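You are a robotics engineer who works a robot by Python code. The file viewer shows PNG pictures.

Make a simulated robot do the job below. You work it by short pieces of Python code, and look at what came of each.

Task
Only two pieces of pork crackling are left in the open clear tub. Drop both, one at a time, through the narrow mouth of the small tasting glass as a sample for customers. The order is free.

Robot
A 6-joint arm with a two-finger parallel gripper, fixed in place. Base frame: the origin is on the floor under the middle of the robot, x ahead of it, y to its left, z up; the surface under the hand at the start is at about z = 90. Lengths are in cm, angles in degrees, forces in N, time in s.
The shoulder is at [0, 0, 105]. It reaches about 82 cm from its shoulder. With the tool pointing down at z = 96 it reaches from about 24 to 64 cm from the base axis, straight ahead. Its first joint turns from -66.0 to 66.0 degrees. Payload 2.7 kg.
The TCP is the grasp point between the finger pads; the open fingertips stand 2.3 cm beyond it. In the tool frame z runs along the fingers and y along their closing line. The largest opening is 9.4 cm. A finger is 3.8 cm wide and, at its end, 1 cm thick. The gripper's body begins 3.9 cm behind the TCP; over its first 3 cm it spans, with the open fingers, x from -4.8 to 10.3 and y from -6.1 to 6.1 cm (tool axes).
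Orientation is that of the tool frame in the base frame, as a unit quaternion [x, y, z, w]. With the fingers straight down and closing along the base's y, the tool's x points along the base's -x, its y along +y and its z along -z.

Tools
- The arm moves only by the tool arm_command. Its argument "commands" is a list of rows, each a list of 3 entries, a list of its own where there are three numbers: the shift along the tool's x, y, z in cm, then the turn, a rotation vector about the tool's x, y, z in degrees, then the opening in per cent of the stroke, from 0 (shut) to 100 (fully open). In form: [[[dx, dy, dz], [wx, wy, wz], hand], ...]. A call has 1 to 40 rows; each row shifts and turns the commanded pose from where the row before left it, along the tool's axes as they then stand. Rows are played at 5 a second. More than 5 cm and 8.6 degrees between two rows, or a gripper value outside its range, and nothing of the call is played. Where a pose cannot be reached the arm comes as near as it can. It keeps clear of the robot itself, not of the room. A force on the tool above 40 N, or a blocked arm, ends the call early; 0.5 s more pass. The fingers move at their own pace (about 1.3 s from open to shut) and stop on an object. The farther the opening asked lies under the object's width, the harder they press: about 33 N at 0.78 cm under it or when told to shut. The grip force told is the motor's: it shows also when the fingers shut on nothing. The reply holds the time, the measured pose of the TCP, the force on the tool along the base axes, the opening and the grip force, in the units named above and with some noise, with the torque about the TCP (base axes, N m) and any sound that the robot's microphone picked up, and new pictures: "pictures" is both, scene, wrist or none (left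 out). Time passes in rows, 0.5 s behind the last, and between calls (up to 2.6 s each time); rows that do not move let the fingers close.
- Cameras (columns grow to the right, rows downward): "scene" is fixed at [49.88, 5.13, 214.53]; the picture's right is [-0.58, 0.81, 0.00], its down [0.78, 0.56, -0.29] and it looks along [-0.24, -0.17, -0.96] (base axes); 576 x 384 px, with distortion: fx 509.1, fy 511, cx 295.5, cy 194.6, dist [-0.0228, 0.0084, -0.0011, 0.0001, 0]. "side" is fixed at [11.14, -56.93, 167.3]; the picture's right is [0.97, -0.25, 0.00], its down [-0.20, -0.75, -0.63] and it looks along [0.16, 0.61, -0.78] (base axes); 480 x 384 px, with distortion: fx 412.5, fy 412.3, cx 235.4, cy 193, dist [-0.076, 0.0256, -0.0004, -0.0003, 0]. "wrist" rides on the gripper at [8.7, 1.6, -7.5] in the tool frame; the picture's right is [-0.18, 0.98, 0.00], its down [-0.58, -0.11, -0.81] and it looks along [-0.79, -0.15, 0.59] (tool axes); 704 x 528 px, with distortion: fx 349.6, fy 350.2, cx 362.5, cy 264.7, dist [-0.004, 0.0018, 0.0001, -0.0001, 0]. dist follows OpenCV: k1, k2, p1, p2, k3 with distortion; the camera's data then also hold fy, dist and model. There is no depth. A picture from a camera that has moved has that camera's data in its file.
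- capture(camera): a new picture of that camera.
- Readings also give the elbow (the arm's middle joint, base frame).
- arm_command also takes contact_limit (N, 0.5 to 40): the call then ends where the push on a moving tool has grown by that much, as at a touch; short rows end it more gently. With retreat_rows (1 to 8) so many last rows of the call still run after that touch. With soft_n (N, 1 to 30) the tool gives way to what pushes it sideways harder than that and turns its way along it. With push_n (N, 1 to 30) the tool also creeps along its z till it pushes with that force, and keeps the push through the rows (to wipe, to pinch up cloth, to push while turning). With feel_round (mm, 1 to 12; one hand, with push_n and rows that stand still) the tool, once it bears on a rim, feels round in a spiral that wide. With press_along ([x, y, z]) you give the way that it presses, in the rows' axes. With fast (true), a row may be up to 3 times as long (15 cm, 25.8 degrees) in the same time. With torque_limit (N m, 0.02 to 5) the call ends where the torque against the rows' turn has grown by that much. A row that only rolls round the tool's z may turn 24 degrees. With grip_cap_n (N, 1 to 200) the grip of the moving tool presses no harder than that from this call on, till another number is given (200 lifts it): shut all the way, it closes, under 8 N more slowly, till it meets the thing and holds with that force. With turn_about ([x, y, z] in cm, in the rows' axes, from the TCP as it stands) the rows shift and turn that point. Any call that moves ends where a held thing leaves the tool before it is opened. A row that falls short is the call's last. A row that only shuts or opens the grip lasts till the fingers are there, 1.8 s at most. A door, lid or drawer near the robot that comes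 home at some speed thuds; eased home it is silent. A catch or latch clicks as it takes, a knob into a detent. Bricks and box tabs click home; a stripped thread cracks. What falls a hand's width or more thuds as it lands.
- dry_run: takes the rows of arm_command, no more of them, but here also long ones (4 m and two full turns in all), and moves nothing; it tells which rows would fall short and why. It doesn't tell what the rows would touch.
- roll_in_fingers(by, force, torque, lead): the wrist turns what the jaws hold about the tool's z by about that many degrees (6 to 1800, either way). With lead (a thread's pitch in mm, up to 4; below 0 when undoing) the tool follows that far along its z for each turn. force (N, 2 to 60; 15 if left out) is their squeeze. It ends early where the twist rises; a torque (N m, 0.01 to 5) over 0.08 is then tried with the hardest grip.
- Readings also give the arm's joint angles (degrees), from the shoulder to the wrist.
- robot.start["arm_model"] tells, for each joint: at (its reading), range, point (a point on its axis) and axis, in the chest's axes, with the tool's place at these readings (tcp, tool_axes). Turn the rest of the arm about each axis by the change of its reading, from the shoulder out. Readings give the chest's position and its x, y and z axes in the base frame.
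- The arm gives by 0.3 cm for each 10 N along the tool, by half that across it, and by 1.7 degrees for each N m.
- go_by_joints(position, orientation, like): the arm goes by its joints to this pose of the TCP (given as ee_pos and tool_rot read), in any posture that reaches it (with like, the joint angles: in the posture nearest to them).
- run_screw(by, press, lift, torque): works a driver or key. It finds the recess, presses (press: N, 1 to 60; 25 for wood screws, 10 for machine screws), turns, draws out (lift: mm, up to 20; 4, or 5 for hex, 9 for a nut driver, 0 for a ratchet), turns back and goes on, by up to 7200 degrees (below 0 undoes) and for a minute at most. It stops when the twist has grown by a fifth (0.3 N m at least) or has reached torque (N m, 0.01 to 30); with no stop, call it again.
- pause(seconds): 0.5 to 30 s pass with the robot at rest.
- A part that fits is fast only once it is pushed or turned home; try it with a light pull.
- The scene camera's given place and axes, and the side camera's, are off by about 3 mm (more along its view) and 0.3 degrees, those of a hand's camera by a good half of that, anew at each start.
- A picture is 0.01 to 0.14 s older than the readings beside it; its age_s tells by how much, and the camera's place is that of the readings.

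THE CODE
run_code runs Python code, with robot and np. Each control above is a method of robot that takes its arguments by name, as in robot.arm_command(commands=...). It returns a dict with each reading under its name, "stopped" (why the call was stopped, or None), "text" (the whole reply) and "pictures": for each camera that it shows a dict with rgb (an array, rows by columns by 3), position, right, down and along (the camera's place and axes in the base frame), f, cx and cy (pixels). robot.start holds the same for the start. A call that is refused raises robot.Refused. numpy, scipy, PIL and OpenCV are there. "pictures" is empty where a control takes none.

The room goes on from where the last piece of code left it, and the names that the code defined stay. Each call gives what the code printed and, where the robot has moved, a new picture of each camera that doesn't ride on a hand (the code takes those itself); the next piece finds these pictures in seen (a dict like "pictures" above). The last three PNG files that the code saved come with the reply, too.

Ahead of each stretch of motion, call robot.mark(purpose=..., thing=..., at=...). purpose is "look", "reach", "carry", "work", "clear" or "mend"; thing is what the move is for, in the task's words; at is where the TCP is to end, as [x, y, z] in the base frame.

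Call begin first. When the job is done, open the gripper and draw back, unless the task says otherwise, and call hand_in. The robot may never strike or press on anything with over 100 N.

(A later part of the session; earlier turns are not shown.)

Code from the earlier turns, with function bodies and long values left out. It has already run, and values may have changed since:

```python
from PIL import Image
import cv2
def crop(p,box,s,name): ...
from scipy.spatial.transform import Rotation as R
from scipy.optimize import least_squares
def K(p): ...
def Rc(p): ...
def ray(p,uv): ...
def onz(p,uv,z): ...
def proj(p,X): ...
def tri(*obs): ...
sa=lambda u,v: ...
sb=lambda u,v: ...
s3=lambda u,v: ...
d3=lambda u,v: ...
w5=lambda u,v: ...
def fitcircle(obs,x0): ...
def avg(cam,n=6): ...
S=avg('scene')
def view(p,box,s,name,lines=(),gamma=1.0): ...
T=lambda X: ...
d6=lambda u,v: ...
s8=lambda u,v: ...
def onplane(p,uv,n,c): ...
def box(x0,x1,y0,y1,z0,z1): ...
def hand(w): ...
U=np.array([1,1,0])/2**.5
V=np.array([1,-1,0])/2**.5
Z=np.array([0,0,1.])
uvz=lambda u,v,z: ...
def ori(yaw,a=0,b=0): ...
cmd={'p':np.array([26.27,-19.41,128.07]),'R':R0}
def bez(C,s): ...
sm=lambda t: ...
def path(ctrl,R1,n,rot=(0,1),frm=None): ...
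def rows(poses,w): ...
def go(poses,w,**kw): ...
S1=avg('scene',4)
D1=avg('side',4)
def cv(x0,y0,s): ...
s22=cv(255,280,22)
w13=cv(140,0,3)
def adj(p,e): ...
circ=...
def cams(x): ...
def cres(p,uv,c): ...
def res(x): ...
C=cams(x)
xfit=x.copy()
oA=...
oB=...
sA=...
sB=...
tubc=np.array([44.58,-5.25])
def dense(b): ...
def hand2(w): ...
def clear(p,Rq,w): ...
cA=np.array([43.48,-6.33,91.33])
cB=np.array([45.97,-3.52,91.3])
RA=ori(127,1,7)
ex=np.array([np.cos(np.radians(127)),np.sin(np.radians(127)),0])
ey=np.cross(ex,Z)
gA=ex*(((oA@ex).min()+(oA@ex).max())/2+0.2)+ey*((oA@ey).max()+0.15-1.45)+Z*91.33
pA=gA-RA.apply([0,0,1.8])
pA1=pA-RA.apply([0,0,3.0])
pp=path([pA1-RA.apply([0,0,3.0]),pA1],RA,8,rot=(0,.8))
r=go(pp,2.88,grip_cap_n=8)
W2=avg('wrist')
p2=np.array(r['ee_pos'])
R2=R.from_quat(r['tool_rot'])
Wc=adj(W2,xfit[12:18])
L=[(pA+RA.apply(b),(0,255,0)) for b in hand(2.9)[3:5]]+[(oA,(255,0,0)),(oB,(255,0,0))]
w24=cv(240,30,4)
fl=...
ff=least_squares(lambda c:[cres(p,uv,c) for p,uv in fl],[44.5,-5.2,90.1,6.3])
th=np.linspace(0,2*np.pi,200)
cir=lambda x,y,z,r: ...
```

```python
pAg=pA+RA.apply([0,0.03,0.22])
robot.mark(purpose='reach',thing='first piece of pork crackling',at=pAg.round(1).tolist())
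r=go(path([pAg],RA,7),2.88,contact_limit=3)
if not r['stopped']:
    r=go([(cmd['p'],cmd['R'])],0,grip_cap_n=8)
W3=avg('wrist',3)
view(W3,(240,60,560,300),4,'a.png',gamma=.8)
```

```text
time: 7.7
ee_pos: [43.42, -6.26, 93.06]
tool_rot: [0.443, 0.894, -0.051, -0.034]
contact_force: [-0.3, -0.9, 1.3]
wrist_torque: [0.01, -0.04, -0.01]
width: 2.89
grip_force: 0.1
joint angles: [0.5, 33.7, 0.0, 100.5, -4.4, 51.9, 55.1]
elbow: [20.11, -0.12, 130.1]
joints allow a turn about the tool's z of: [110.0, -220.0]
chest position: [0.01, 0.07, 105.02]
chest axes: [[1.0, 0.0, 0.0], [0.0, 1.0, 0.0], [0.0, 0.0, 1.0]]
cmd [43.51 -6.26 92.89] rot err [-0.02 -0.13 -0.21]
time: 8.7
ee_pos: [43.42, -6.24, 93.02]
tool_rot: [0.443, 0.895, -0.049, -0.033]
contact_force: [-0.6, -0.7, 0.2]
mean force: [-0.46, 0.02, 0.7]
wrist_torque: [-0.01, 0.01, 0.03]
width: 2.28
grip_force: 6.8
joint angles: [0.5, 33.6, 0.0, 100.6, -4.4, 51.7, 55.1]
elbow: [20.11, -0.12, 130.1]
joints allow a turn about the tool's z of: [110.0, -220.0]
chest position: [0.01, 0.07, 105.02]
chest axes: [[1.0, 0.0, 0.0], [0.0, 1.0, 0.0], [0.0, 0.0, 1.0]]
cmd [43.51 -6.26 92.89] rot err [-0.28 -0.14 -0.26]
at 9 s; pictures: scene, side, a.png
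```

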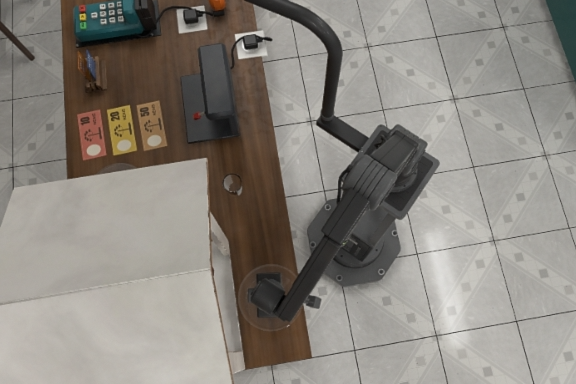

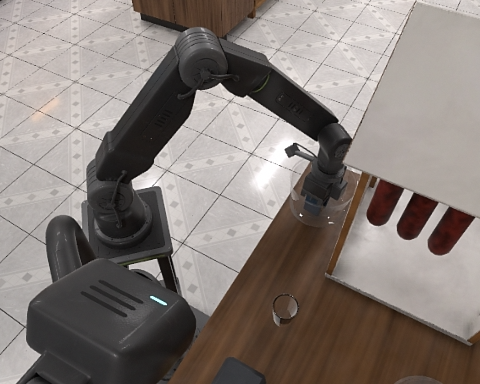

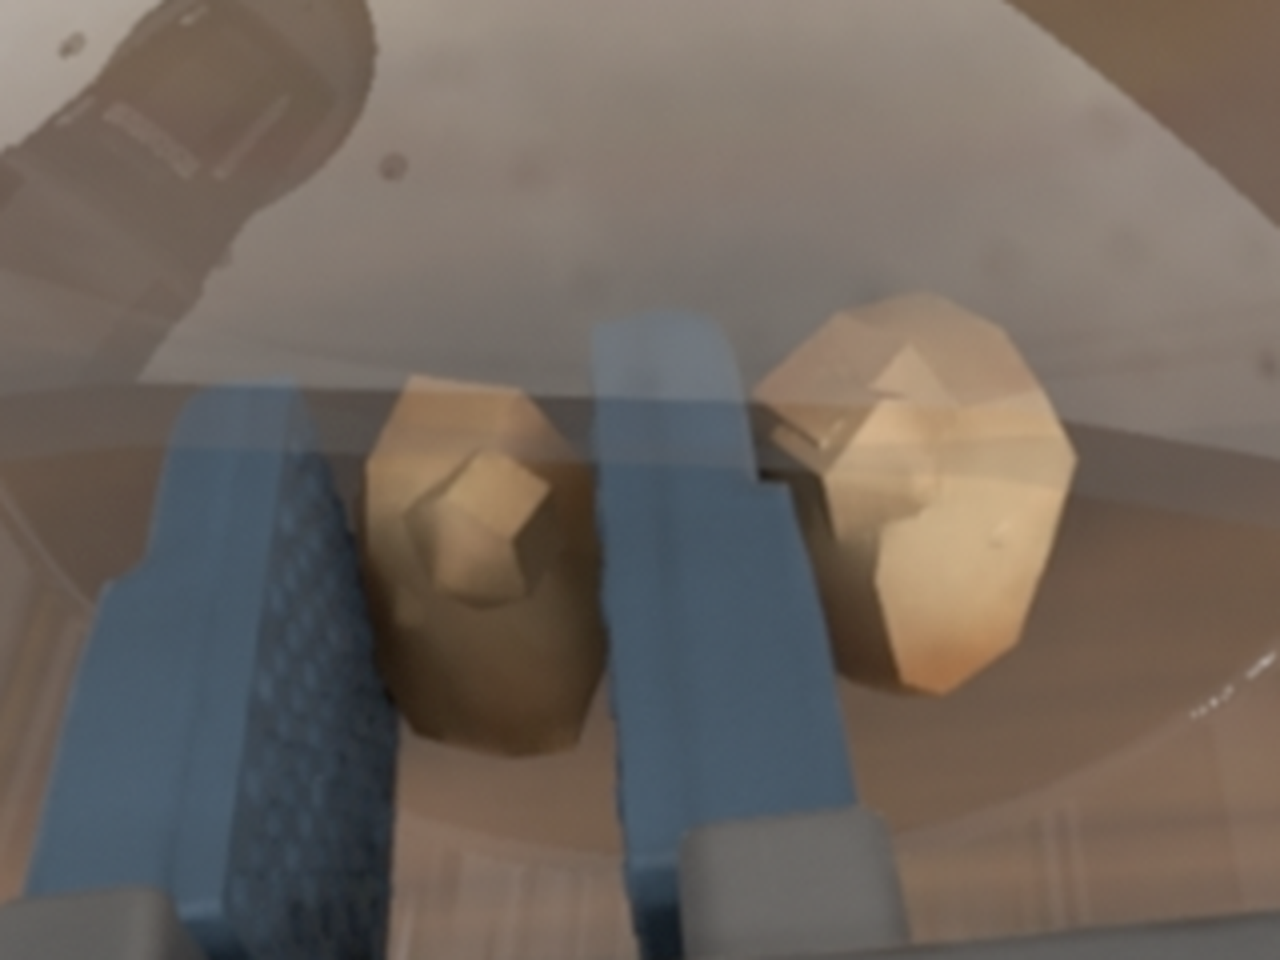

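```python
M=robot.start['arm_model'];idx=[0,1,3,4,5,6];sh=np.array([0,0,105.])
def fk(q):
    Rr=R.identity();t=np.zeros(3);pts_=[]
    for k,i in enumerate(idx):
        pt=np.array(M['point'][i]);ax=np.array(M['axis'][i]);ax=ax/np.linalg.norm(ax)
        pts_.append(Rr.apply(pt)+t+sh)
        Rj=R.from_rotvec(ax*(q[k]-M['at'][i]),degrees=True)
        t=Rr.apply(pt-Rj.apply(pt))+t;Rr=Rr*Rj
    return Rr.apply(M['tcp'])+t+sh,Rr*R.from_matrix(np.array(M['tool_axes']).T),pts_
def ik(p,Rq,q0):
    def e(q):
        a,b,_=fk(q);return np.r_[a-p,(Rq.inv()*b).as_rotvec(degrees=True)*.3]
    return least_squares(e,q0).x
print('register',tri((adj(S1,xfit[:6]),(232,116)),(adj(D1,xfit[6:12]),(228,357))),onz(adj(S1,xfit[:6]),(238,136),91))
pcA=np.array([-0.15,0,1.7])
RG=ori(138,-30,0)
G=np.array([27.7,-29.62,95.75])
pH=G+Z*5.5-V*0.5-RG.apply(pcA)
def carry_path(pH,RG,n=22):
    return path([cmd['p']-cmd['R'].apply([0,0,15]),uvz(25,35,109),uvz(3,36.5,106),pH],RG,n,rot=(.25,1))
pp=carry_path(pH,RG)
def report(pp,w,pc):
    q=np.array(r['joint angles'])[idx]
    for p_,Rq in pp:
        q=ik(p_,Rq,q);X=p_+Rq.apply(np.vstack(hand2(w)))
        print('uvz',np.round([p_@U,p_@V,p_[2]],1),'tub',clear(p_,Rq,w)[0],'low',round((p_+Rq.apply(pc))[2]-1.3,1),'maxv',(X@V).max().round(1),q.round(0))
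report(pp,2.3,pcA)
print(ik(G+Z*2-RG.apply(pcA),RG,[40,10,120,0,15,0]).round(1))
print(robot.dry_run(commands=rows(pp,0))['text'],np.max([np.linalg.norm(r_[0]) for r_ in rows(pp,0)]))
```

```text
register (array([ 15.14, -37.86, 101.81]), [0.32, 0.32]) [ 15.71638496 -37.37897898  91.        ]
uvz [26.4 35.2 93.1] tub 0.57 low 90.1 maxv 40.5 [  0.  34. 100.  -4.  52.  55.]
uvz [26.4 35.2 93.8] tub 0.69 low 90.8 maxv 40.5 [  0.  33. 100.  -4.  54.  55.]
uvz [26.5 35.3 94.9] tub 1.95 low 91.9 maxv 40.6 [ 0. 32. 99. -4. 55. 55.]
uvz [26.7 35.3 96.3] tub 2.61 low 93.3 maxv 40.6 [ 0. 31. 98. -4. 57. 55.]
uvz [26.7 35.3 98.1] tub 2.8 low 95.1 maxv 40.6 [ 0. 29. 97. -4. 60. 55.]
uvz [ 26.6  35.4 100.1] tub 2.85 low 97.1 maxv 40.7 [ 0. 27. 96. -4. 63. 54.]
uvz [ 26.1  35.4 102.3] tub 9 low 99.3 maxv 40.6 [ 1. 25. 96. -4. 65. 54.]
uvz [ 24.8  35.5 104.3] tub 9 low 101.3 maxv 40.5 [ 2. 22. 97. -5. 66. 53.]
uvz [ 22.7  35.6 105.7] tub 9 low 102.7 maxv 40.4 [  4.  18. 100.  -6.  65.  51.]
uvz [ 20.1  35.7 106.4] tub 9 low 103.4 maxv 40.3 [  6.  14. 103.  -8.  63.  49.]
uvz [ 17.4  35.9 106.6] tub 9 low 103.6 maxv 40.3 [  9.  11. 108.  -9.  59.  46.]
uvz [ 14.8  36.1 106.6] tub 9 low 103.6 maxv 40.2 [ 12.   8. 112. -11.  55.  43.]
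uvz [ 12.1  36.4 106.3] tub 9 low 103.4 maxv 40.2 [ 15.   5. 116. -12.  51.  40.]
uvz [  9.6  36.7 106. ] tub 9 low 103.1 maxv 40.2 [ 19.   3. 120. -13.  46.  37.]
uvz [  7.3  37.  105.6] tub 9 low 102.7 maxv 40.2 [ 23.   2. 123. -14.  40.  33.]
uvz [  5.1  37.3 105.1] tub 9 low 102.2 maxv 40.2 [ 26.   1. 126. -14.  35.  29.]
uvz [  3.2  37.7 104.6] tub 9 low 101.8 maxv 40.3 [ 30.   0. 127. -13.  31.  25.]
uvz [  1.5  38.  104.1] tub 9 low 101.3 maxv 40.8 [ 33.   1. 129. -12.  26.  20.]
uvz [  0.2  38.4 103.5] tub 9 low 100.8 maxv 41.2 [ 36.   1. 129. -10.  23.  15.]
uvz [ -0.7  38.7 103.1] tub 9 low 100.4 maxv 41.6 [ 38.   2. 130.  -7.  20.  11.]
uvz [ -1.2  39.  102.8] tub 9 low 100.1 maxv 41.9 [ 39.   3. 130.  -5.  18.   8.]
uvz [ -1.4  39.1 102.6] tub 9 low 100.0 maxv 42.0 [ 39.   3. 130.  -4.  18.   6.]
[ 39.5   8.2 131.5  -7.   10.3   9.1]
every row is in reach 2.6876828868004496
at 9 s; pictures: scene, side
```

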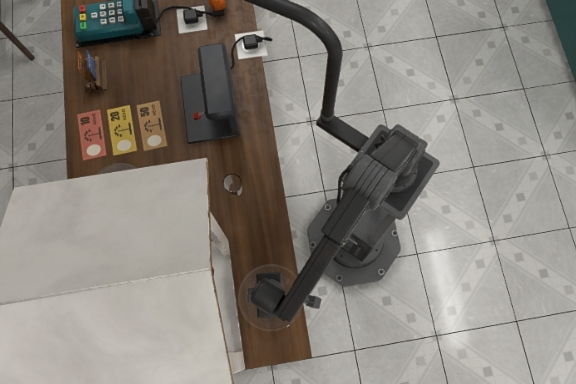

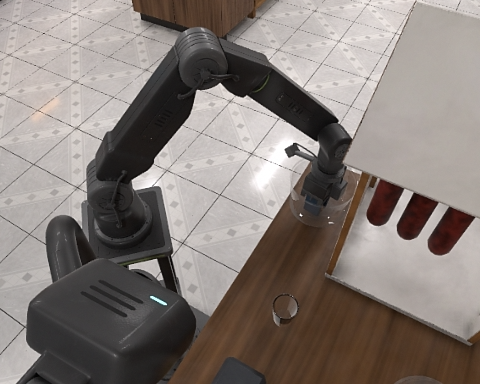

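```python
RG=ori(139.3,-30,0)
pH=G+Z*5.5-V*0.5-RG.apply(pcA)
robot.mark(purpose='carry',thing='first piece of pork crackling',at=(G+Z*1.9-RG.apply(pcA)).round(1).tolist())
r=go(carry_path(pH,RG,20),0)
W4=avg('wrist');S4=avg('scene',4);D4=avg('side',4);r4=r
Wc=adj(W4,xfit[12:18])
L=[(cir(*G,2.33),(0,255,0)),(cir(G[0],G[1],90,1.85),(255,0,0))]
view(Wc,(230,0,500,300),4,'a.png',L,gamma=.8)
view(Wc,(280,0,460,180),6,'b.png',gamma=.8)
view(adj(D4,xfit[6:12]),(230,250,320,340),10,'c.png',L,gamma=.7)
```

```text
time: 11.3
ee_pos: [38.92, -11.65, 106.51]
tool_rot: [0.425, 0.903, -0.057, 0.024]
contact_force: [0.0, 0.4, -0.5]
wrist_torque: [-0.01, 0.02, -0.01]
width: 1.2
grip_force: 0.0
joint angles: [6.8, 13.3, 0.0, 104.7, -8.1, 61.9, 47.4]
elbow: [9.99, -1.23, 135.54]
joints allow a turn about the tool's z of: [120.0, -220.0]
chest position: [0.01, 0.07, 105.02]
chest axes: [[1.0, 0.0, 0.0], [0.0, 1.0, 0.0], [0.0, 0.0, 1.0]]
heard: thud
stopped in row 10: the held thing left the tool; the commanded pose is now the measured one
cmd [ 38.92 -11.65 106.51] rot err [0. 0. 0.]
at 12 s; pictures: scene, side, a.png, b.png, c.png
```

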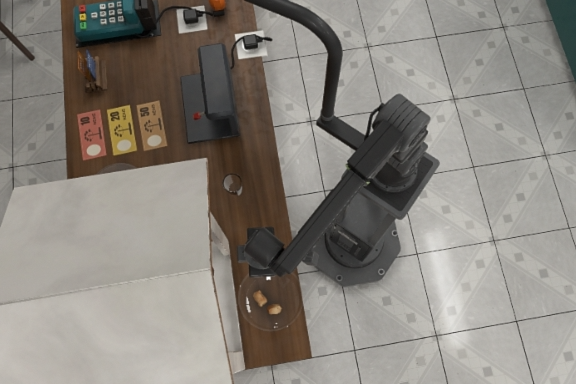

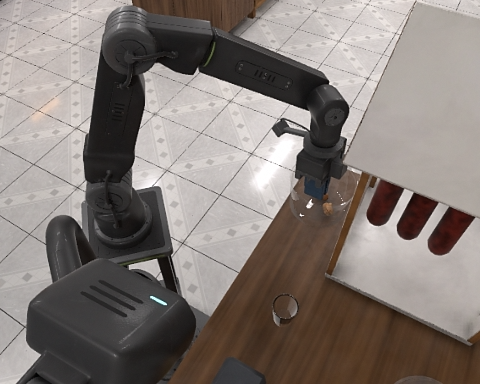

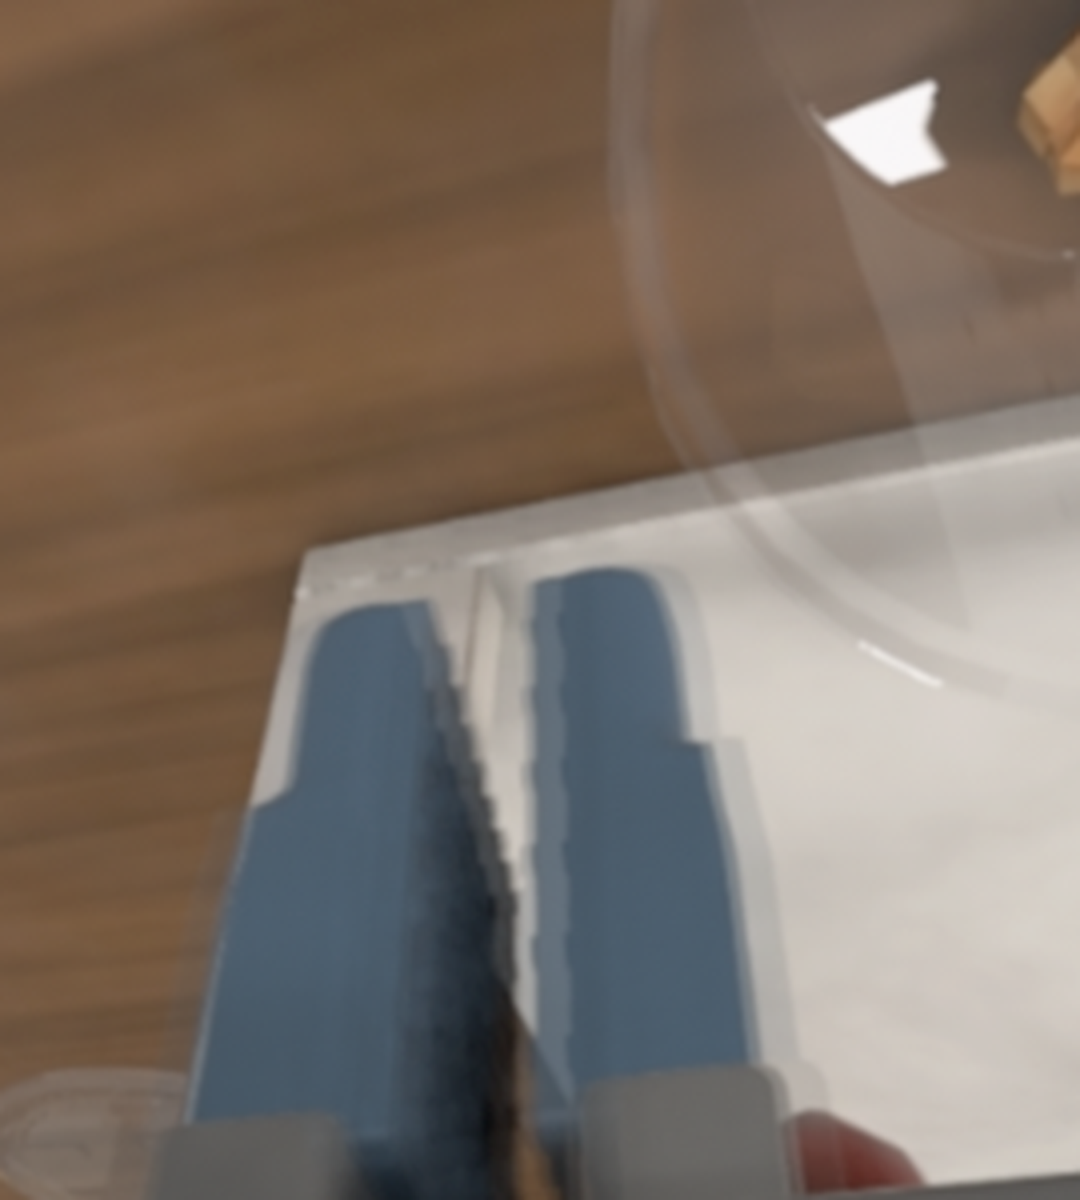

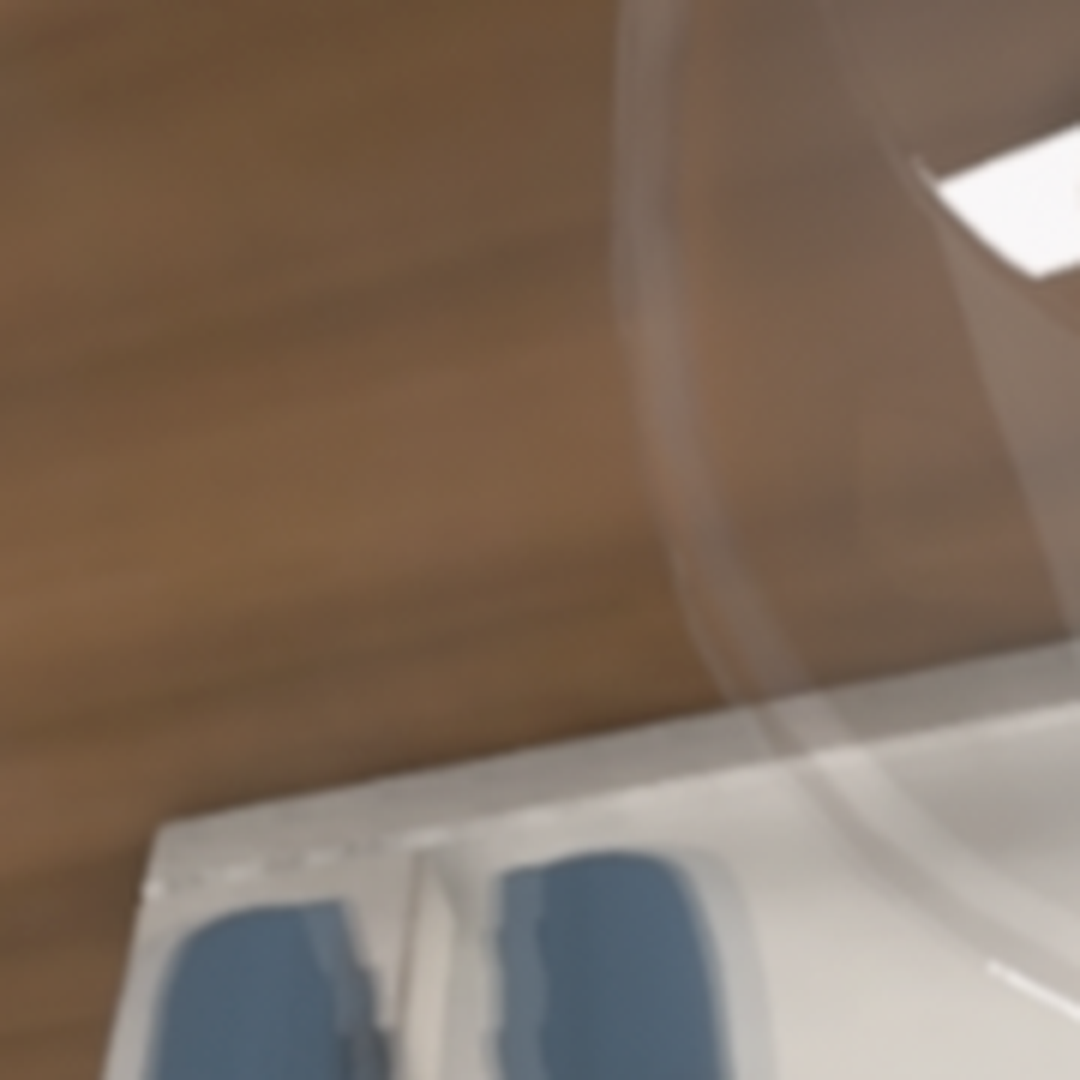

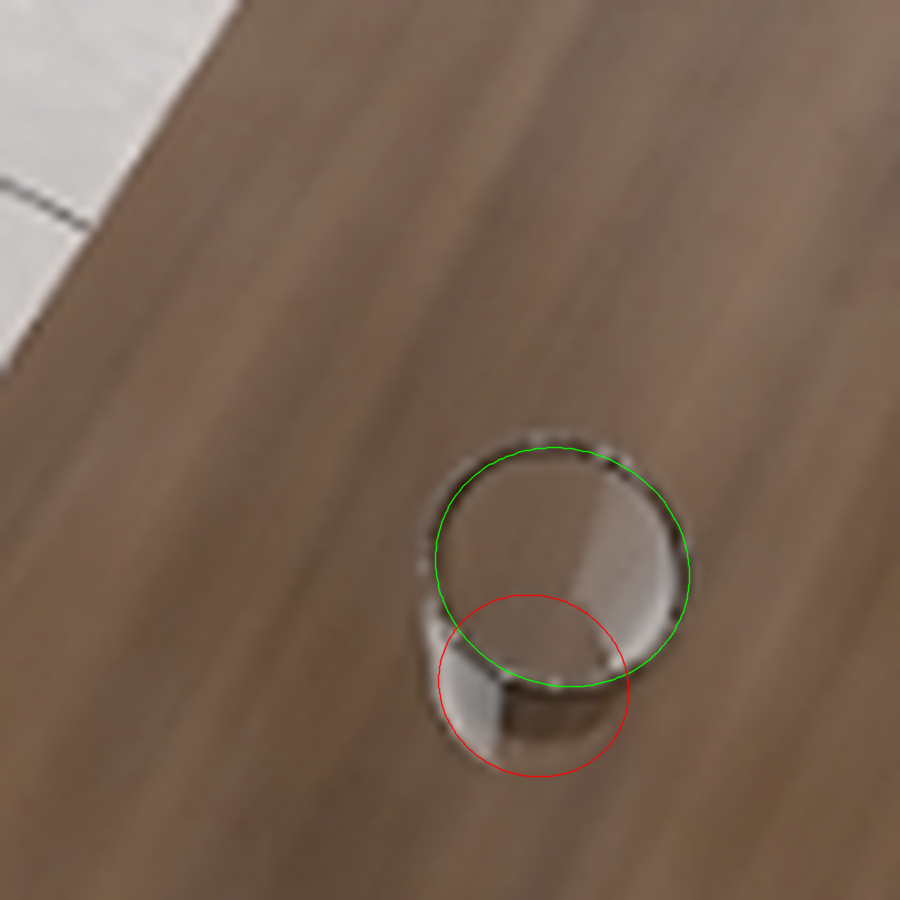

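```python
W4=avg('wrist');S4=avg('scene',8);D4=avg('side',6)
Wc=adj(W4,xfit[12:18]);Sc=adj(S4,xfit[:6]);Dc=adj(D4,xfit[6:12])
L=[(cir(*tubc,98.9,7.26),(0,255,0)),(cir(*tubc,90.25,6.3),(255,0,0))]
view(Sc,(230,260,310,340),13,'a.png',L+[(sB,(0,0,255))],gamma=.8)
view(Wc,(370,0,704,200),4,'b.png',L,gamma=.8)
view(Dc,(285,165,365,235),12,'c.png',L,gamma=.8)
```

```text
at 12 s; pictures: a.png, b.png, c.png
```

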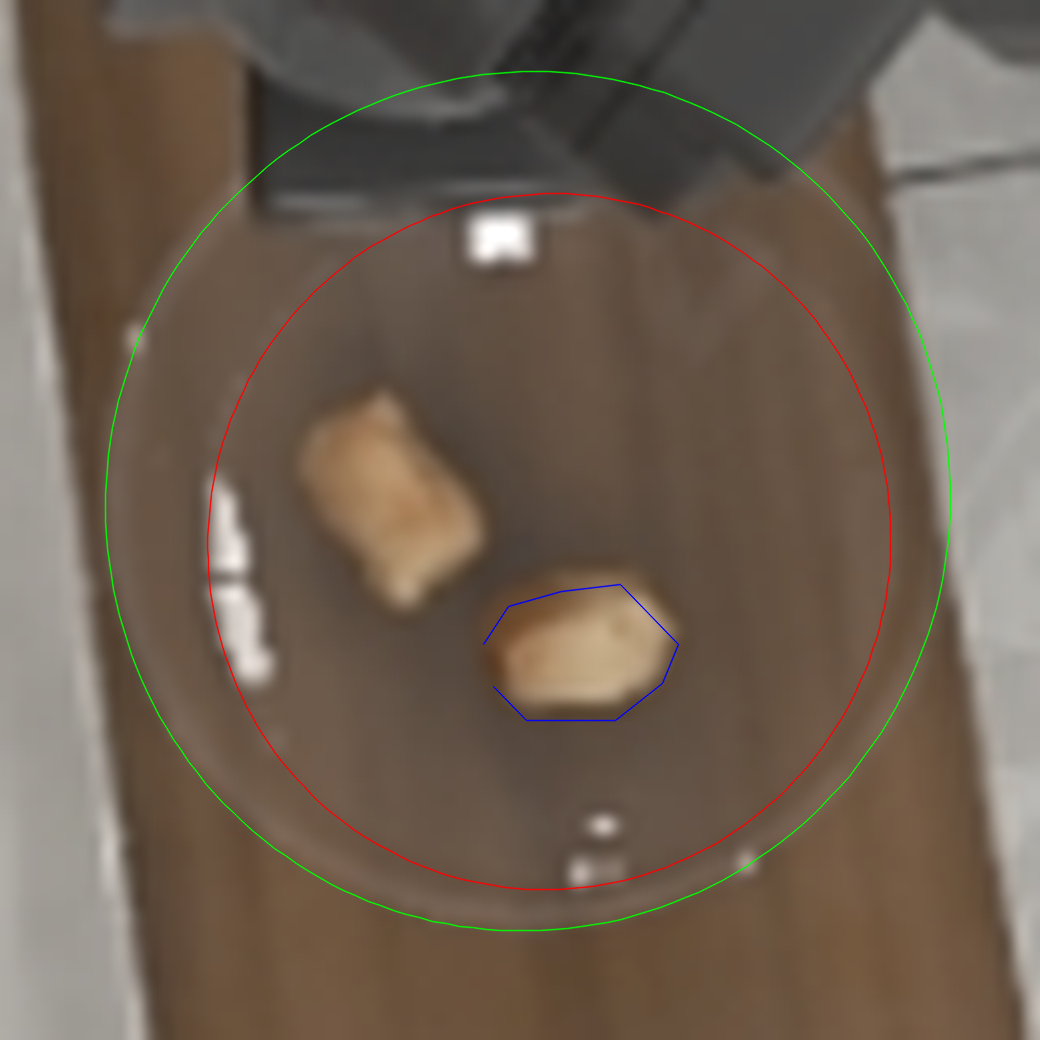

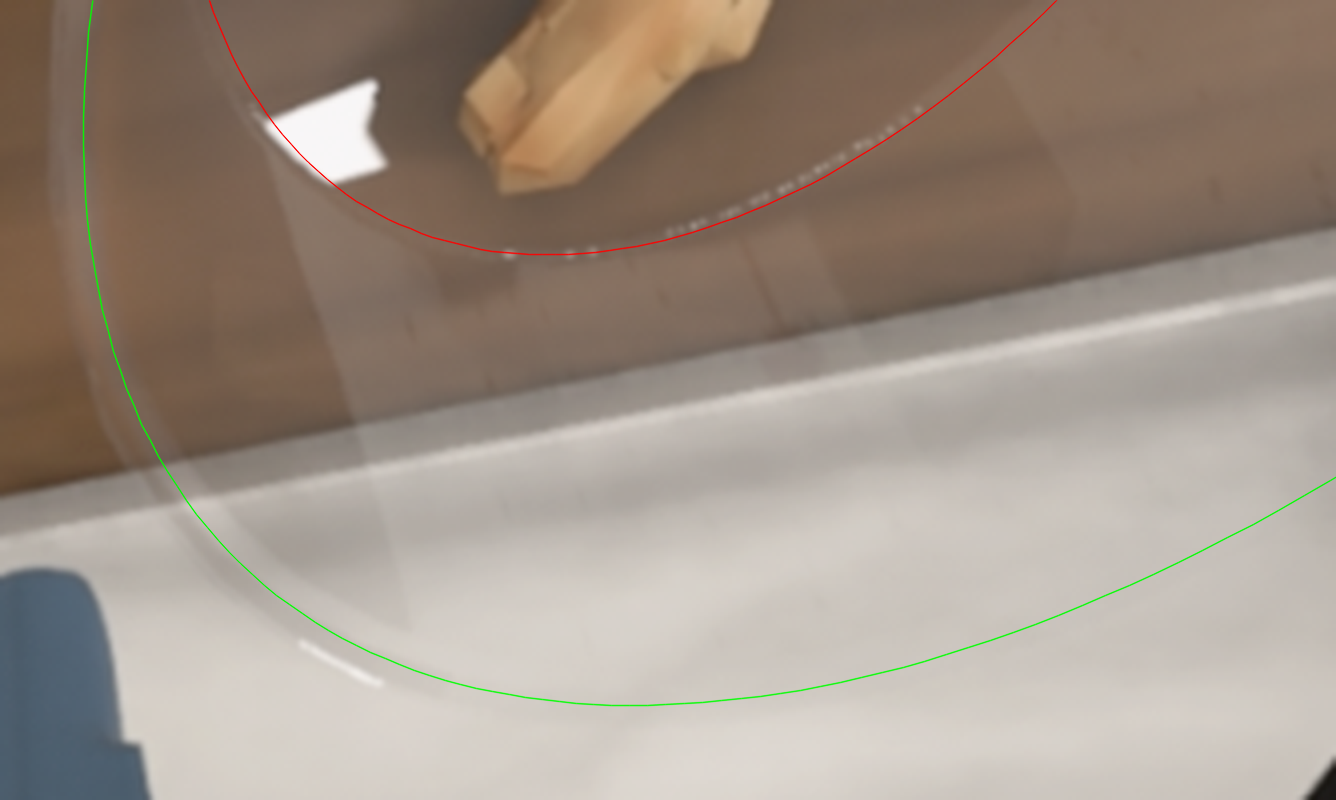

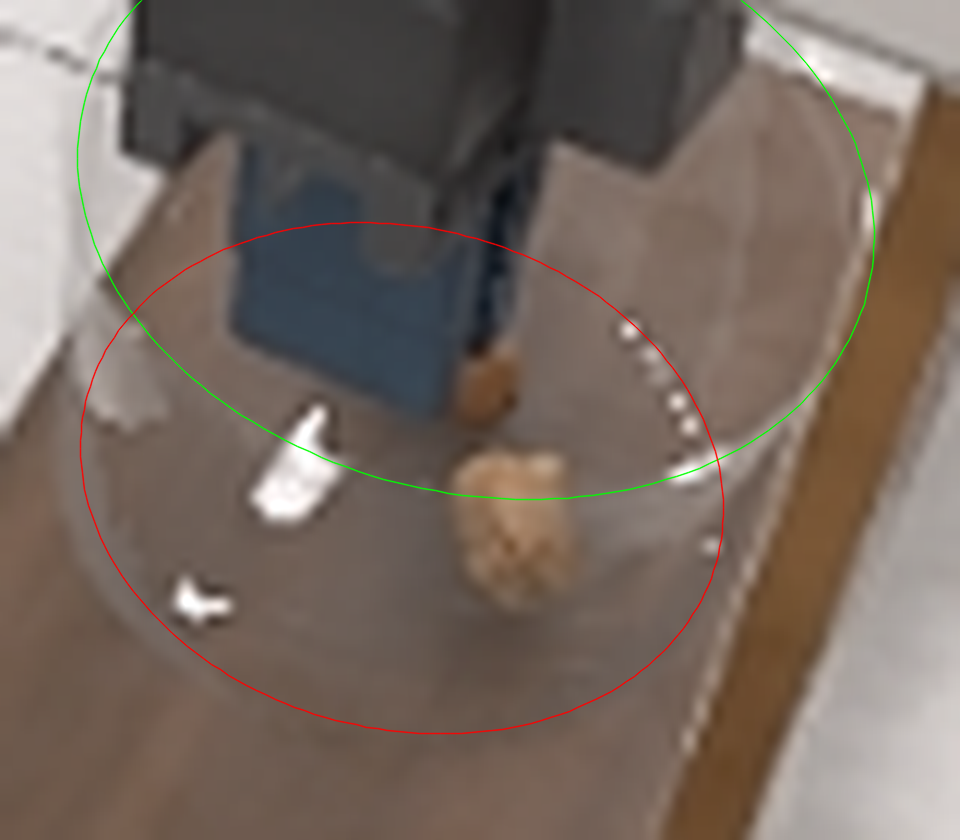

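```python
W3c=adj(W3,xfit[12:18]);W2c=adj(W2,xfit[12:18]);w34=cv(240,60,4)
for n,X,q in[('B left',[44.28,-3.35,91.6],(755,395)),('B right',[46.45,-2.42,91.82],(1078,460)),('pimple',[46.4,-3.14,91.93],(997,540)),('ridge',[45.8,-3.8,91.99],(876,580))]:
    print(n,(onz(W3c,w34(*q),X[2])-X).round(2))
L=[(cir(*tubc,98.9,7.26),(0,255,0)),(cir(44.55,-5.26,90.28,6.28),(255,0,0))]
view(W3c,(0,0,704,400),2,'a.png',L,gamma=.8)
view(W2c,(0,0,704,400),2,'b.png',L,gamma=.8)
a=Image.fromarray(S['rgb']).crop((230,260,310,340)).resize((720,720),Image.LANCZOS);b=Image.fromarray(S4['rgb']).crop((230,260,310,340)).resize((720,720),Image.LANCZOS)
Image.fromarray(np.clip(np.hstack([a,b]).astype(float)*2,0,255).astype(np.uint8)).save('c.png')
```

```text
B left [-0.26  0.14  0.  ]
B right [-0.34  0.08  0.  ]
pimple [-0.31  0.02  0.  ]
ridge [-0.21 -0.06  0.  ]
at 12 s; pictures: a.png, b.png, c.png
```

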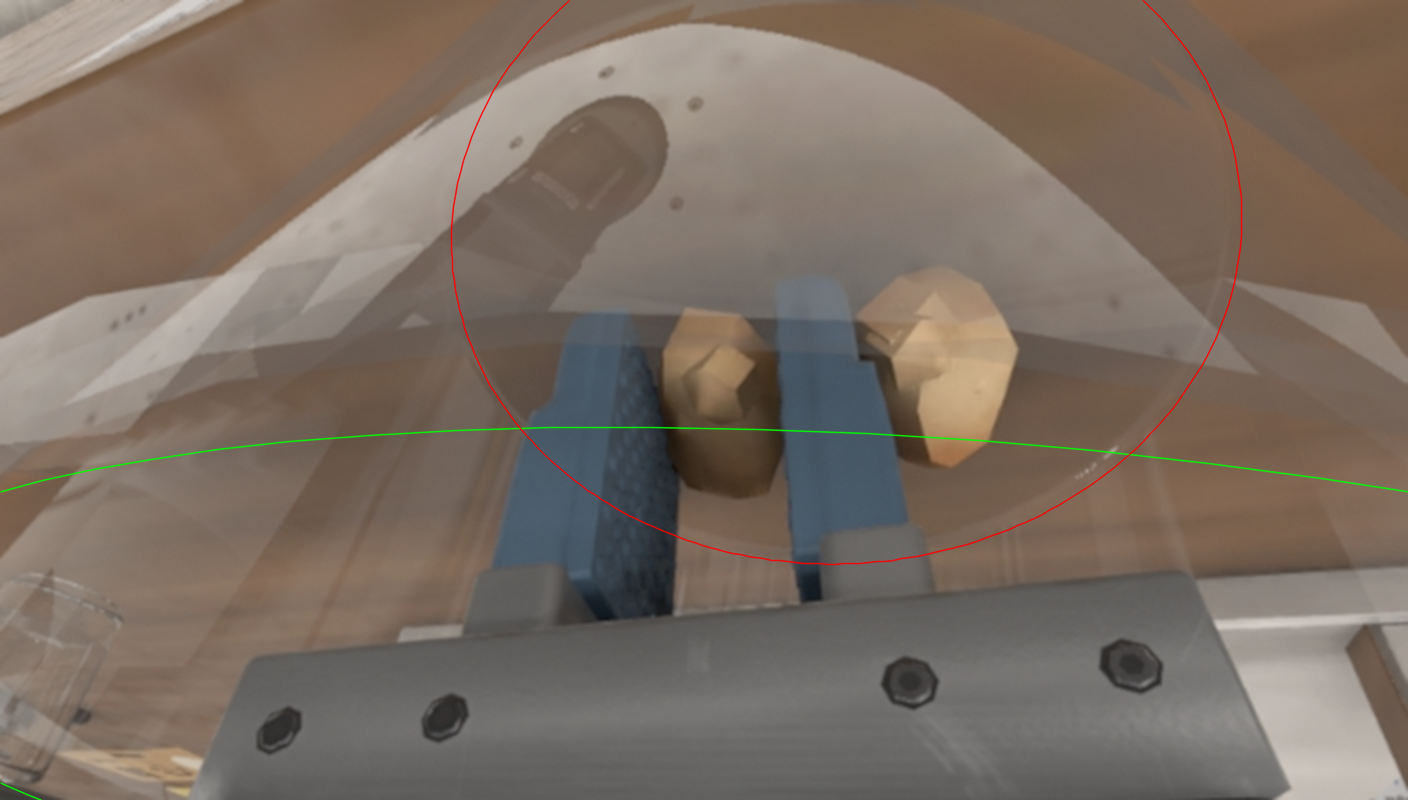

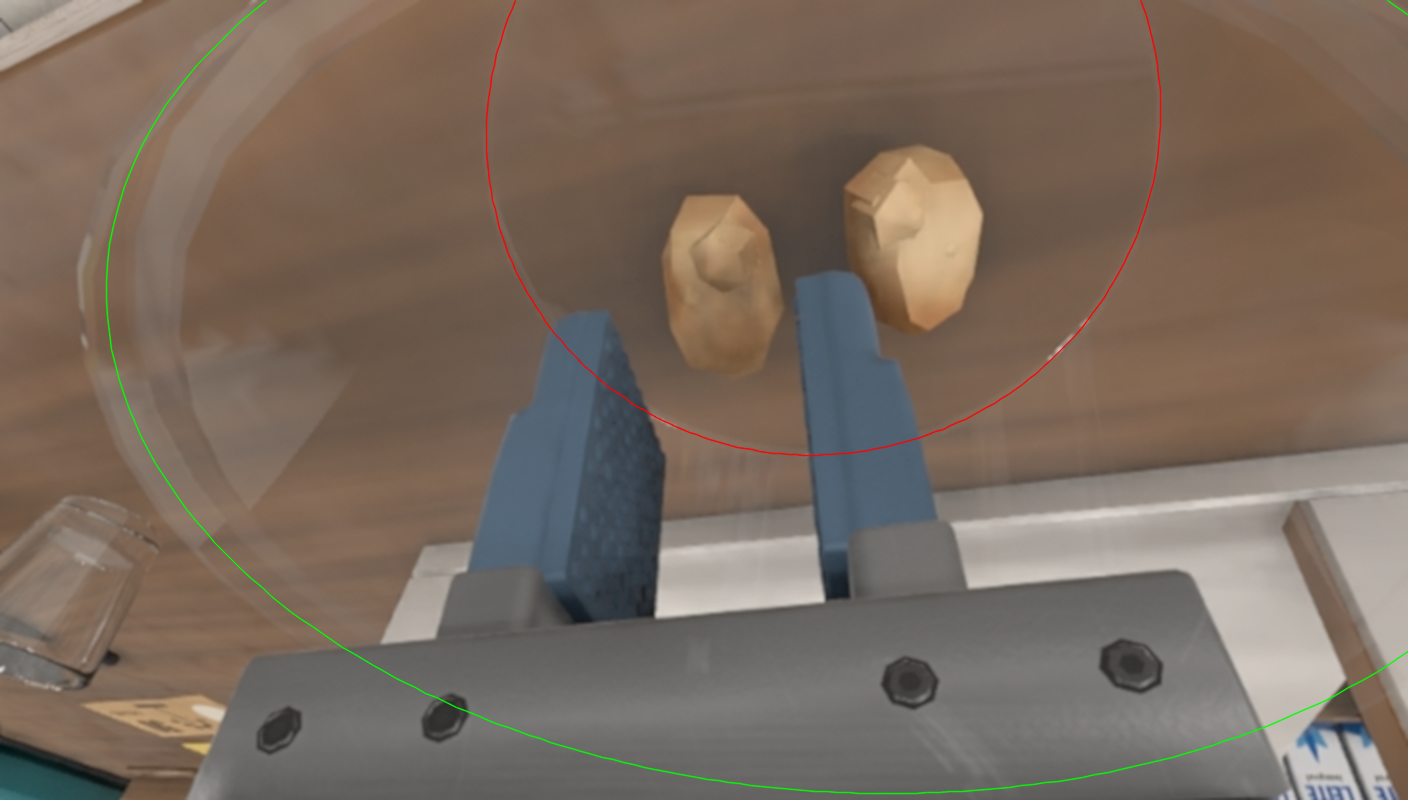

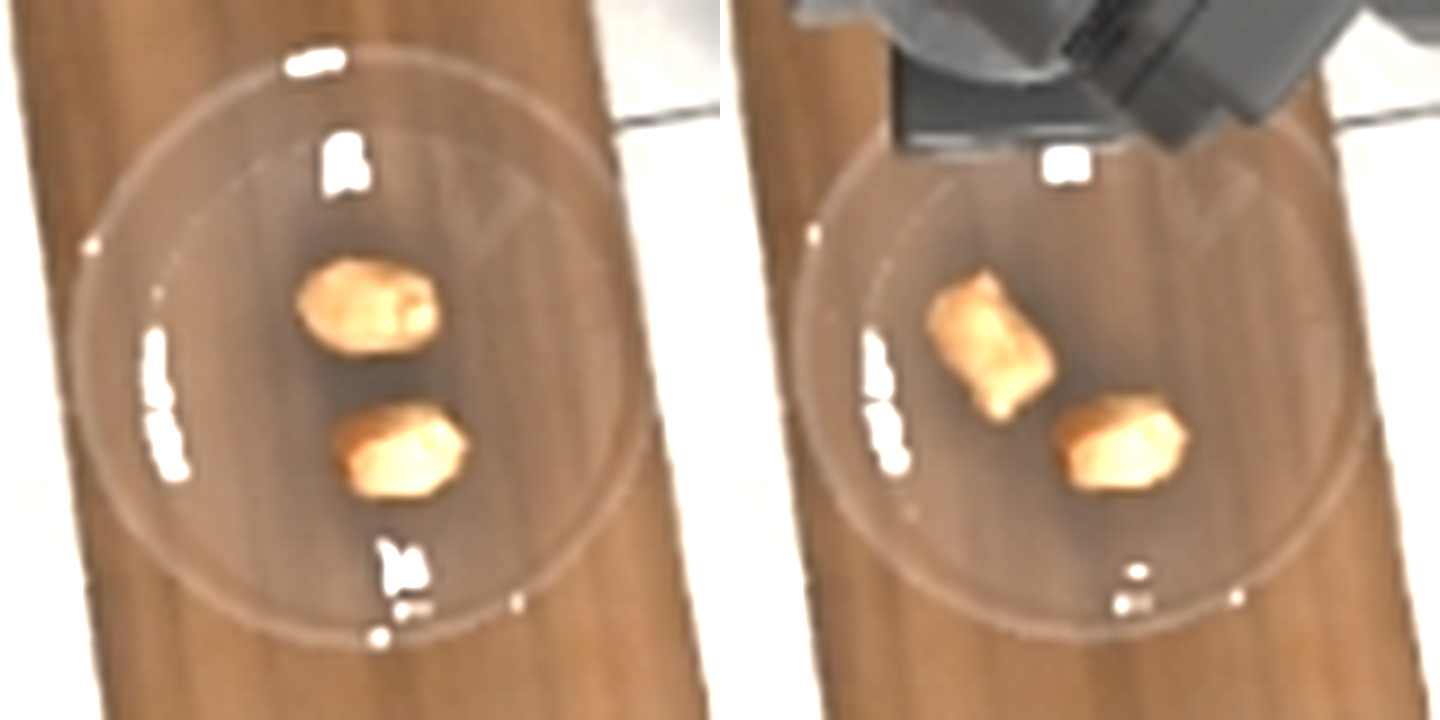

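```python
tubc=np.array([44.40,-5.33]);s13=cv(230,260,13)
nA=np.array([onz(Sc,s13(*q),91.4) for q in [(385,390),(345,410),(305,435),(298,470),(325,525),(365,570),(400,610),(420,600),(485,545),(478,505),(420,440),(385,390)]])
nB=np.array([onz(Sc,s13(*q),91.5) for q in [(482,640),(500,598),(560,577),(620,572),(678,632),(662,670),(612,706),(528,706),(494,675),(482,640)]])
tc3=np.r_[tubc,0]
def axes(yaw):
    ex=np.array([np.cos(np.radians(yaw)),np.sin(np.radians(yaw)),0]);return ex,np.cross(ex,Z)
def sdist(Pn,poly):
    c=(poly[:,:2]*100).astype(np.float32)
    return min(-cv2.pointPolygonTest(c,(float(p[0]*100),float(p[1]*100)),True) for p in Pn)/100
def evalg(me,other,yaw,hx,hy,b):
    ex,ey=axes(yaw);loc=lambda o:np.c_[(o-tc3)@ex-hx,(o-tc3)@ey-hy]
    m,o=loc(me),loc(other);c=(m.min(0)+m.max(0))/2;wd=np.ptp(m[:,1]);half=np.abs(m[:,1]).max()+0.35
    rect=lambda y0,y1:np.array([[-1.9,y0],[1.9,y0],[1.9,y1],[-1.9,y1]])
    od=dense(o)
    d_open=min(sdist(od,rect(half,half+1)),sdist(od,rect(-half-1,-half)))
    d_sw=min(sdist(od,rect(wd/2,half+1)),sdist(od,rect(-half-1,-wd/2)))
    d_p=min(sdist(od,m-[0,c[1]*t]) for t in(.5,.75,1))
    Rq=ori(yaw,0,b);tip=tc3+ex*hx+ey*hy+Z*(90.5+abs(np.sin(np.radians(b)))*(half+1))
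    return dict(wd=round(wd,2),off=c.round(2),open=round(2*half,1),d_open=round(d_open,2),d_sw=round(d_sw,2),d_p=round(d_p,2),tub=float(clear(tip-Rq.apply([0,0,2.3]),Rq,2*half)[0]))
for yaw in(122,128,134):
  for hx,hy,b in[(.4,.5,0),(.8,.4,0),(.6,.8,-3),(.9,.7,-3)]:
    print('B',yaw,hx,hy,b,evalg(nB,nA,yaw,hx,hy,b))
for yaw in(70,80,90,100):
  for hx,hy,b in[(-1.3,0,0),(-1.5,.2,-3),(-1.3,-.1,0)]:
    print('A',yaw,hx,hy,b,evalg(nA,nB,yaw,hx,hy,b))
```

```text
B 122 0.4 0.5 0 {'wd': np.float64(2.48), 'off': array([0.33, 1.6 ]), 'open': np.float64(6.4), 'd_open': 1.63, 'd_sw': 0.27, 'd_p': 0.11, 'tub': 0.82}
B 122 0.8 0.4 0 {'wd': np.float64(2.48), 'off': array([-0.07,  1.7 ]), 'open': np.float64(6.6), 'd_open': 2.07, 'd_sw': 0.62, 'd_p': 0.08, 'tub': 0.72}
B 122 0.6 0.8 -3 {'wd': np.float64(2.48), 'off': array([0.13, 1.3 ]), 'open': np.float64(5.8), 'd_open': 1.38, 'd_sw': 0.19, 'd_p': 0.21, 'tub': 0.8}
B 122 0.9 0.7 -3 {'wd': np.float64(2.48), 'off': array([-0.17,  1.4 ]), 'open': np.float64(6.0), 'd_open': 1.73, 'd_sw': 0.47, 'd_p': 0.18, 'tub': 0.73}
B 128 0.4 0.5 0 {'wd': np.float64(2.37), 'off': array([0.12, 1.68]), 'open': np.float64(6.4), 'd_open': 1.33, 'd_sw': 0.07, 'd_p': -0.08, 'tub': 0.82}
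B 128 0.8 0.4 0 {'wd': np.float64(2.37), 'off': array([-0.28,  1.78]), 'open': np.float64(6.6), 'd_open': 1.78, 'd_sw': 0.44, 'd_p': -0.08, 'tub': 0.72}
B 128 0.6 0.8 -3 {'wd': np.float64(2.37), 'off': array([-0.08,  1.38]), 'open': np.float64(5.8), 'd_open': 1.15, 'd_sw': 0.03, 'd_p': 0.05, 'tub': 0.8}
B 128 0.9 0.7 -3 {'wd': np.float64(2.37), 'off': array([-0.38,  1.48]), 'open': np.float64(6.0), 'd_open': 1.51, 'd_sw': 0.32, 'd_p': 0.01, 'tub': 0.73}
B 134 0.4 0.5 0 {'wd': np.float64(2.41), 'off': array([-0.11,  1.76]), 'open': np.float64(6.6), 'd_open': 1.05, 'd_sw': -0.04, 'd_p': -0.26, 'tub': 0.82}
B 134 0.8 0.4 0 {'wd': np.float64(2.41), 'off': array([-0.51,  1.86]), 'open': np.float64(6.8), 'd_open': 1.5, 'd_sw': 0.31, 'd_p': -0.25, 'tub': 0.72}
B 134 0.6 0.8 -3 {'wd': np.float64(2.41), 'off': array([-0.31,  1.46]), 'open': np.float64(6.0), 'd_open': 0.94, 'd_sw': -0.05, 'd_p': -0.12, 'tub': 0.8}
B 134 0.9 0.7 -3 {'wd': np.float64(2.41), 'off': array([-0.61,  1.56]), 'open': np.float64(6.2), 'd_open': 1.3, 'd_sw': 0.24, 'd_p': -0.17, 'tub': 0.73}
A 70 -1.3 0 0 {'wd': np.float64(2.51), 'off': array([-0.66,  2.17]), 'open': np.float64(7.5), 'd_open': 1.66, 'd_sw': 0.07, 'd_p': 0.81, 'tub': 0.51}
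A 70 -1.5 0.2 -3 {'wd': np.float64(2.51), 'off': array([-0.46,  1.97]), 'open': np.float64(7.1), 'd_open': 1.74, 'd_sw': 0.27, 'd_p': 0.82, 'tub': 0.47}
A 70 -1.3 -0.1 0 {'wd': np.float64(2.51), 'off': array([-0.66,  2.27]), 'open': np.float64(7.7), 'd_open': 1.66, 'd_sw': 0.07, 'd_p': 0.81, 'tub': 0.34}
A 80 -1.3 0 0 {'wd': np.float64(2.52), 'off': array([-1.06,  1.79]), 'open': np.float64(6.8), 'd_open': 1.0, 'd_sw': -0.2, 'd_p': 0.99, 'tub': 0.69}
A 80 -1.5 0.2 -3 {'wd': np.float64(2.52), 'off': array([-0.86,  1.59]), 'open': np.float64(6.4), 'd_open': 1.09, 'd_sw': 0.0, 'd_p': 0.98, 'tub': 0.46}
A 80 -1.3 -0.1 0 {'wd': np.float64(2.52), 'off': array([-1.06,  1.89]), 'open': np.float64(7.0), 'd_open': 1.0, 'd_sw': -0.2, 'd_p': 0.99, 'tub': 0.66}
A 90 -1.3 0 0 {'wd': np.float64(3.02), 'off': array([-1.31,  1.37]), 'open': np.float64(6.4), 'd_open': 0.48, 'd_sw': -0.41, 'd_p': 1.09, 'tub': 0.69}
A 90 -1.5 0.2 -3 {'wd': np.float64(3.02), 'off': array([-1.11,  1.17]), 'open': np.float64(6.0), 'd_open': 0.59, 'd_sw': -0.21, 'd_p': 1.06, 'tub': 0.46}
A 90 -1.3 -0.1 0 {'wd': np.float64(3.02), 'off': array([-1.31,  1.47]), 'open': np.float64(6.6), 'd_open': 0.48, 'd_sw': -0.43, 'd_p': 1.1, 'tub': 0.66}
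A 100 -1.3 0 0 {'wd': np.float64(3.42), 'off': array([-1.48,  0.91]), 'open': np.float64(5.9), 'd_open': -0.01, 'd_sw': -0.73, 'd_p': 1.11, 'tub': 0.69}
A 100 -1.5 0.2 -3 {'wd': np.float64(3.42), 'off': array([-1.28,  0.71]), 'open': np.float64(5.5), 'd_open': 0.03, 'd_sw': -0.53, 'd_p': 1.06, 'tub': 0.46}
A 100 -1.3 -0.1 0 {'wd': np.float64(3.42), 'off': array([-1.48,  1.01]), 'open': np.float64(6.1), 'd_open': -0.01, 'd_sw': -0.74, 'd_p': 1.13, 'tub': 0.66}
at 12 s; pictures: none, as the robot has not moved
```

```python
RB=ori(125,0,-1);ex,ey=axes(125)
tipB=tc3+ex*0.7+ey*0.55+Z*90.55
pB=tipB-RB.apply([0,0,2.3]);pB1=pB+Z*3.0
pp=path([np.r_[pB1[:2]-0.8*U[:2],107],pB1+Z*8,pB1],RB,11,rot=(0,.6))
print([(float(clear(q,Rq,6.4)[0]),round(float(q[2]),1)) for q,Rq in pp],clear(pB,RB,6.4))
assert min(clear(q,Rq,6.4)[0] for q,Rq in pp)>0.6
robot.mark(purpose='mend',thing='first piece of pork crackling',at=pB.round(1).tolist())
r=go(pp,6.4)
W5=avg('wrist');r5=r;Wc=adj(W5,xfit[12:18])
L=[(pB+RB.apply(b),(0,255,0)) for b in hand(6.4)[3:5]]+[(nA,(255,0,0)),(nB,(255,0,0)),(cir(*tubc,90.28,6.28),(255,0,0))]
view(Wc,(180,0,580,280),3,'a.png',L,gamma=.8)
view(Wc,(270,60,490,230),6,'b.png',gamma=.8)
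```

```text
[(9.0, 106.5), (9.0, 106.6), (9.0, 106.5), (9.0, 106.1), (9.0, 105.0), (9.0, 103.1), (1.96, 101.0), (1.49, 99.0), (1.29, 97.3), (1.18, 96.2), (1.15, 95.8)] (np.float64(0.74), np.float64(99.49), np.float64(90.61), np.float64(90.48))
time: 14.2
ee_pos: [44.6, -4.39, 95.6]
tool_rot: [0.462, 0.887, 0.007, 0.004]
contact_force: [-0.2, -0.2, 0.0]
wrist_torque: [0.01, 0.01, 0.03]
width: 6.33
grip_force: 0.0
joint angles: [-0.3, 29.2, 0.0, 101.3, 0.7, 48.8, 54.9]
elbow: [18.08, -0.15, 131.62]
joints allow a turn about the tool's z of: [110.0, -220.0]
chest position: [0.01, 0.07, 105.02]
chest axes: [[1.0, 0.0, 0.0], [0.0, 1.0, 0.0], [0.0, 0.0, 1.0]]
cmd [44.42 -4.46 95.85] rot err [ 0.08 -0.04  0.03]
at 14 s; pictures: scene, side, a.png, b.png
```

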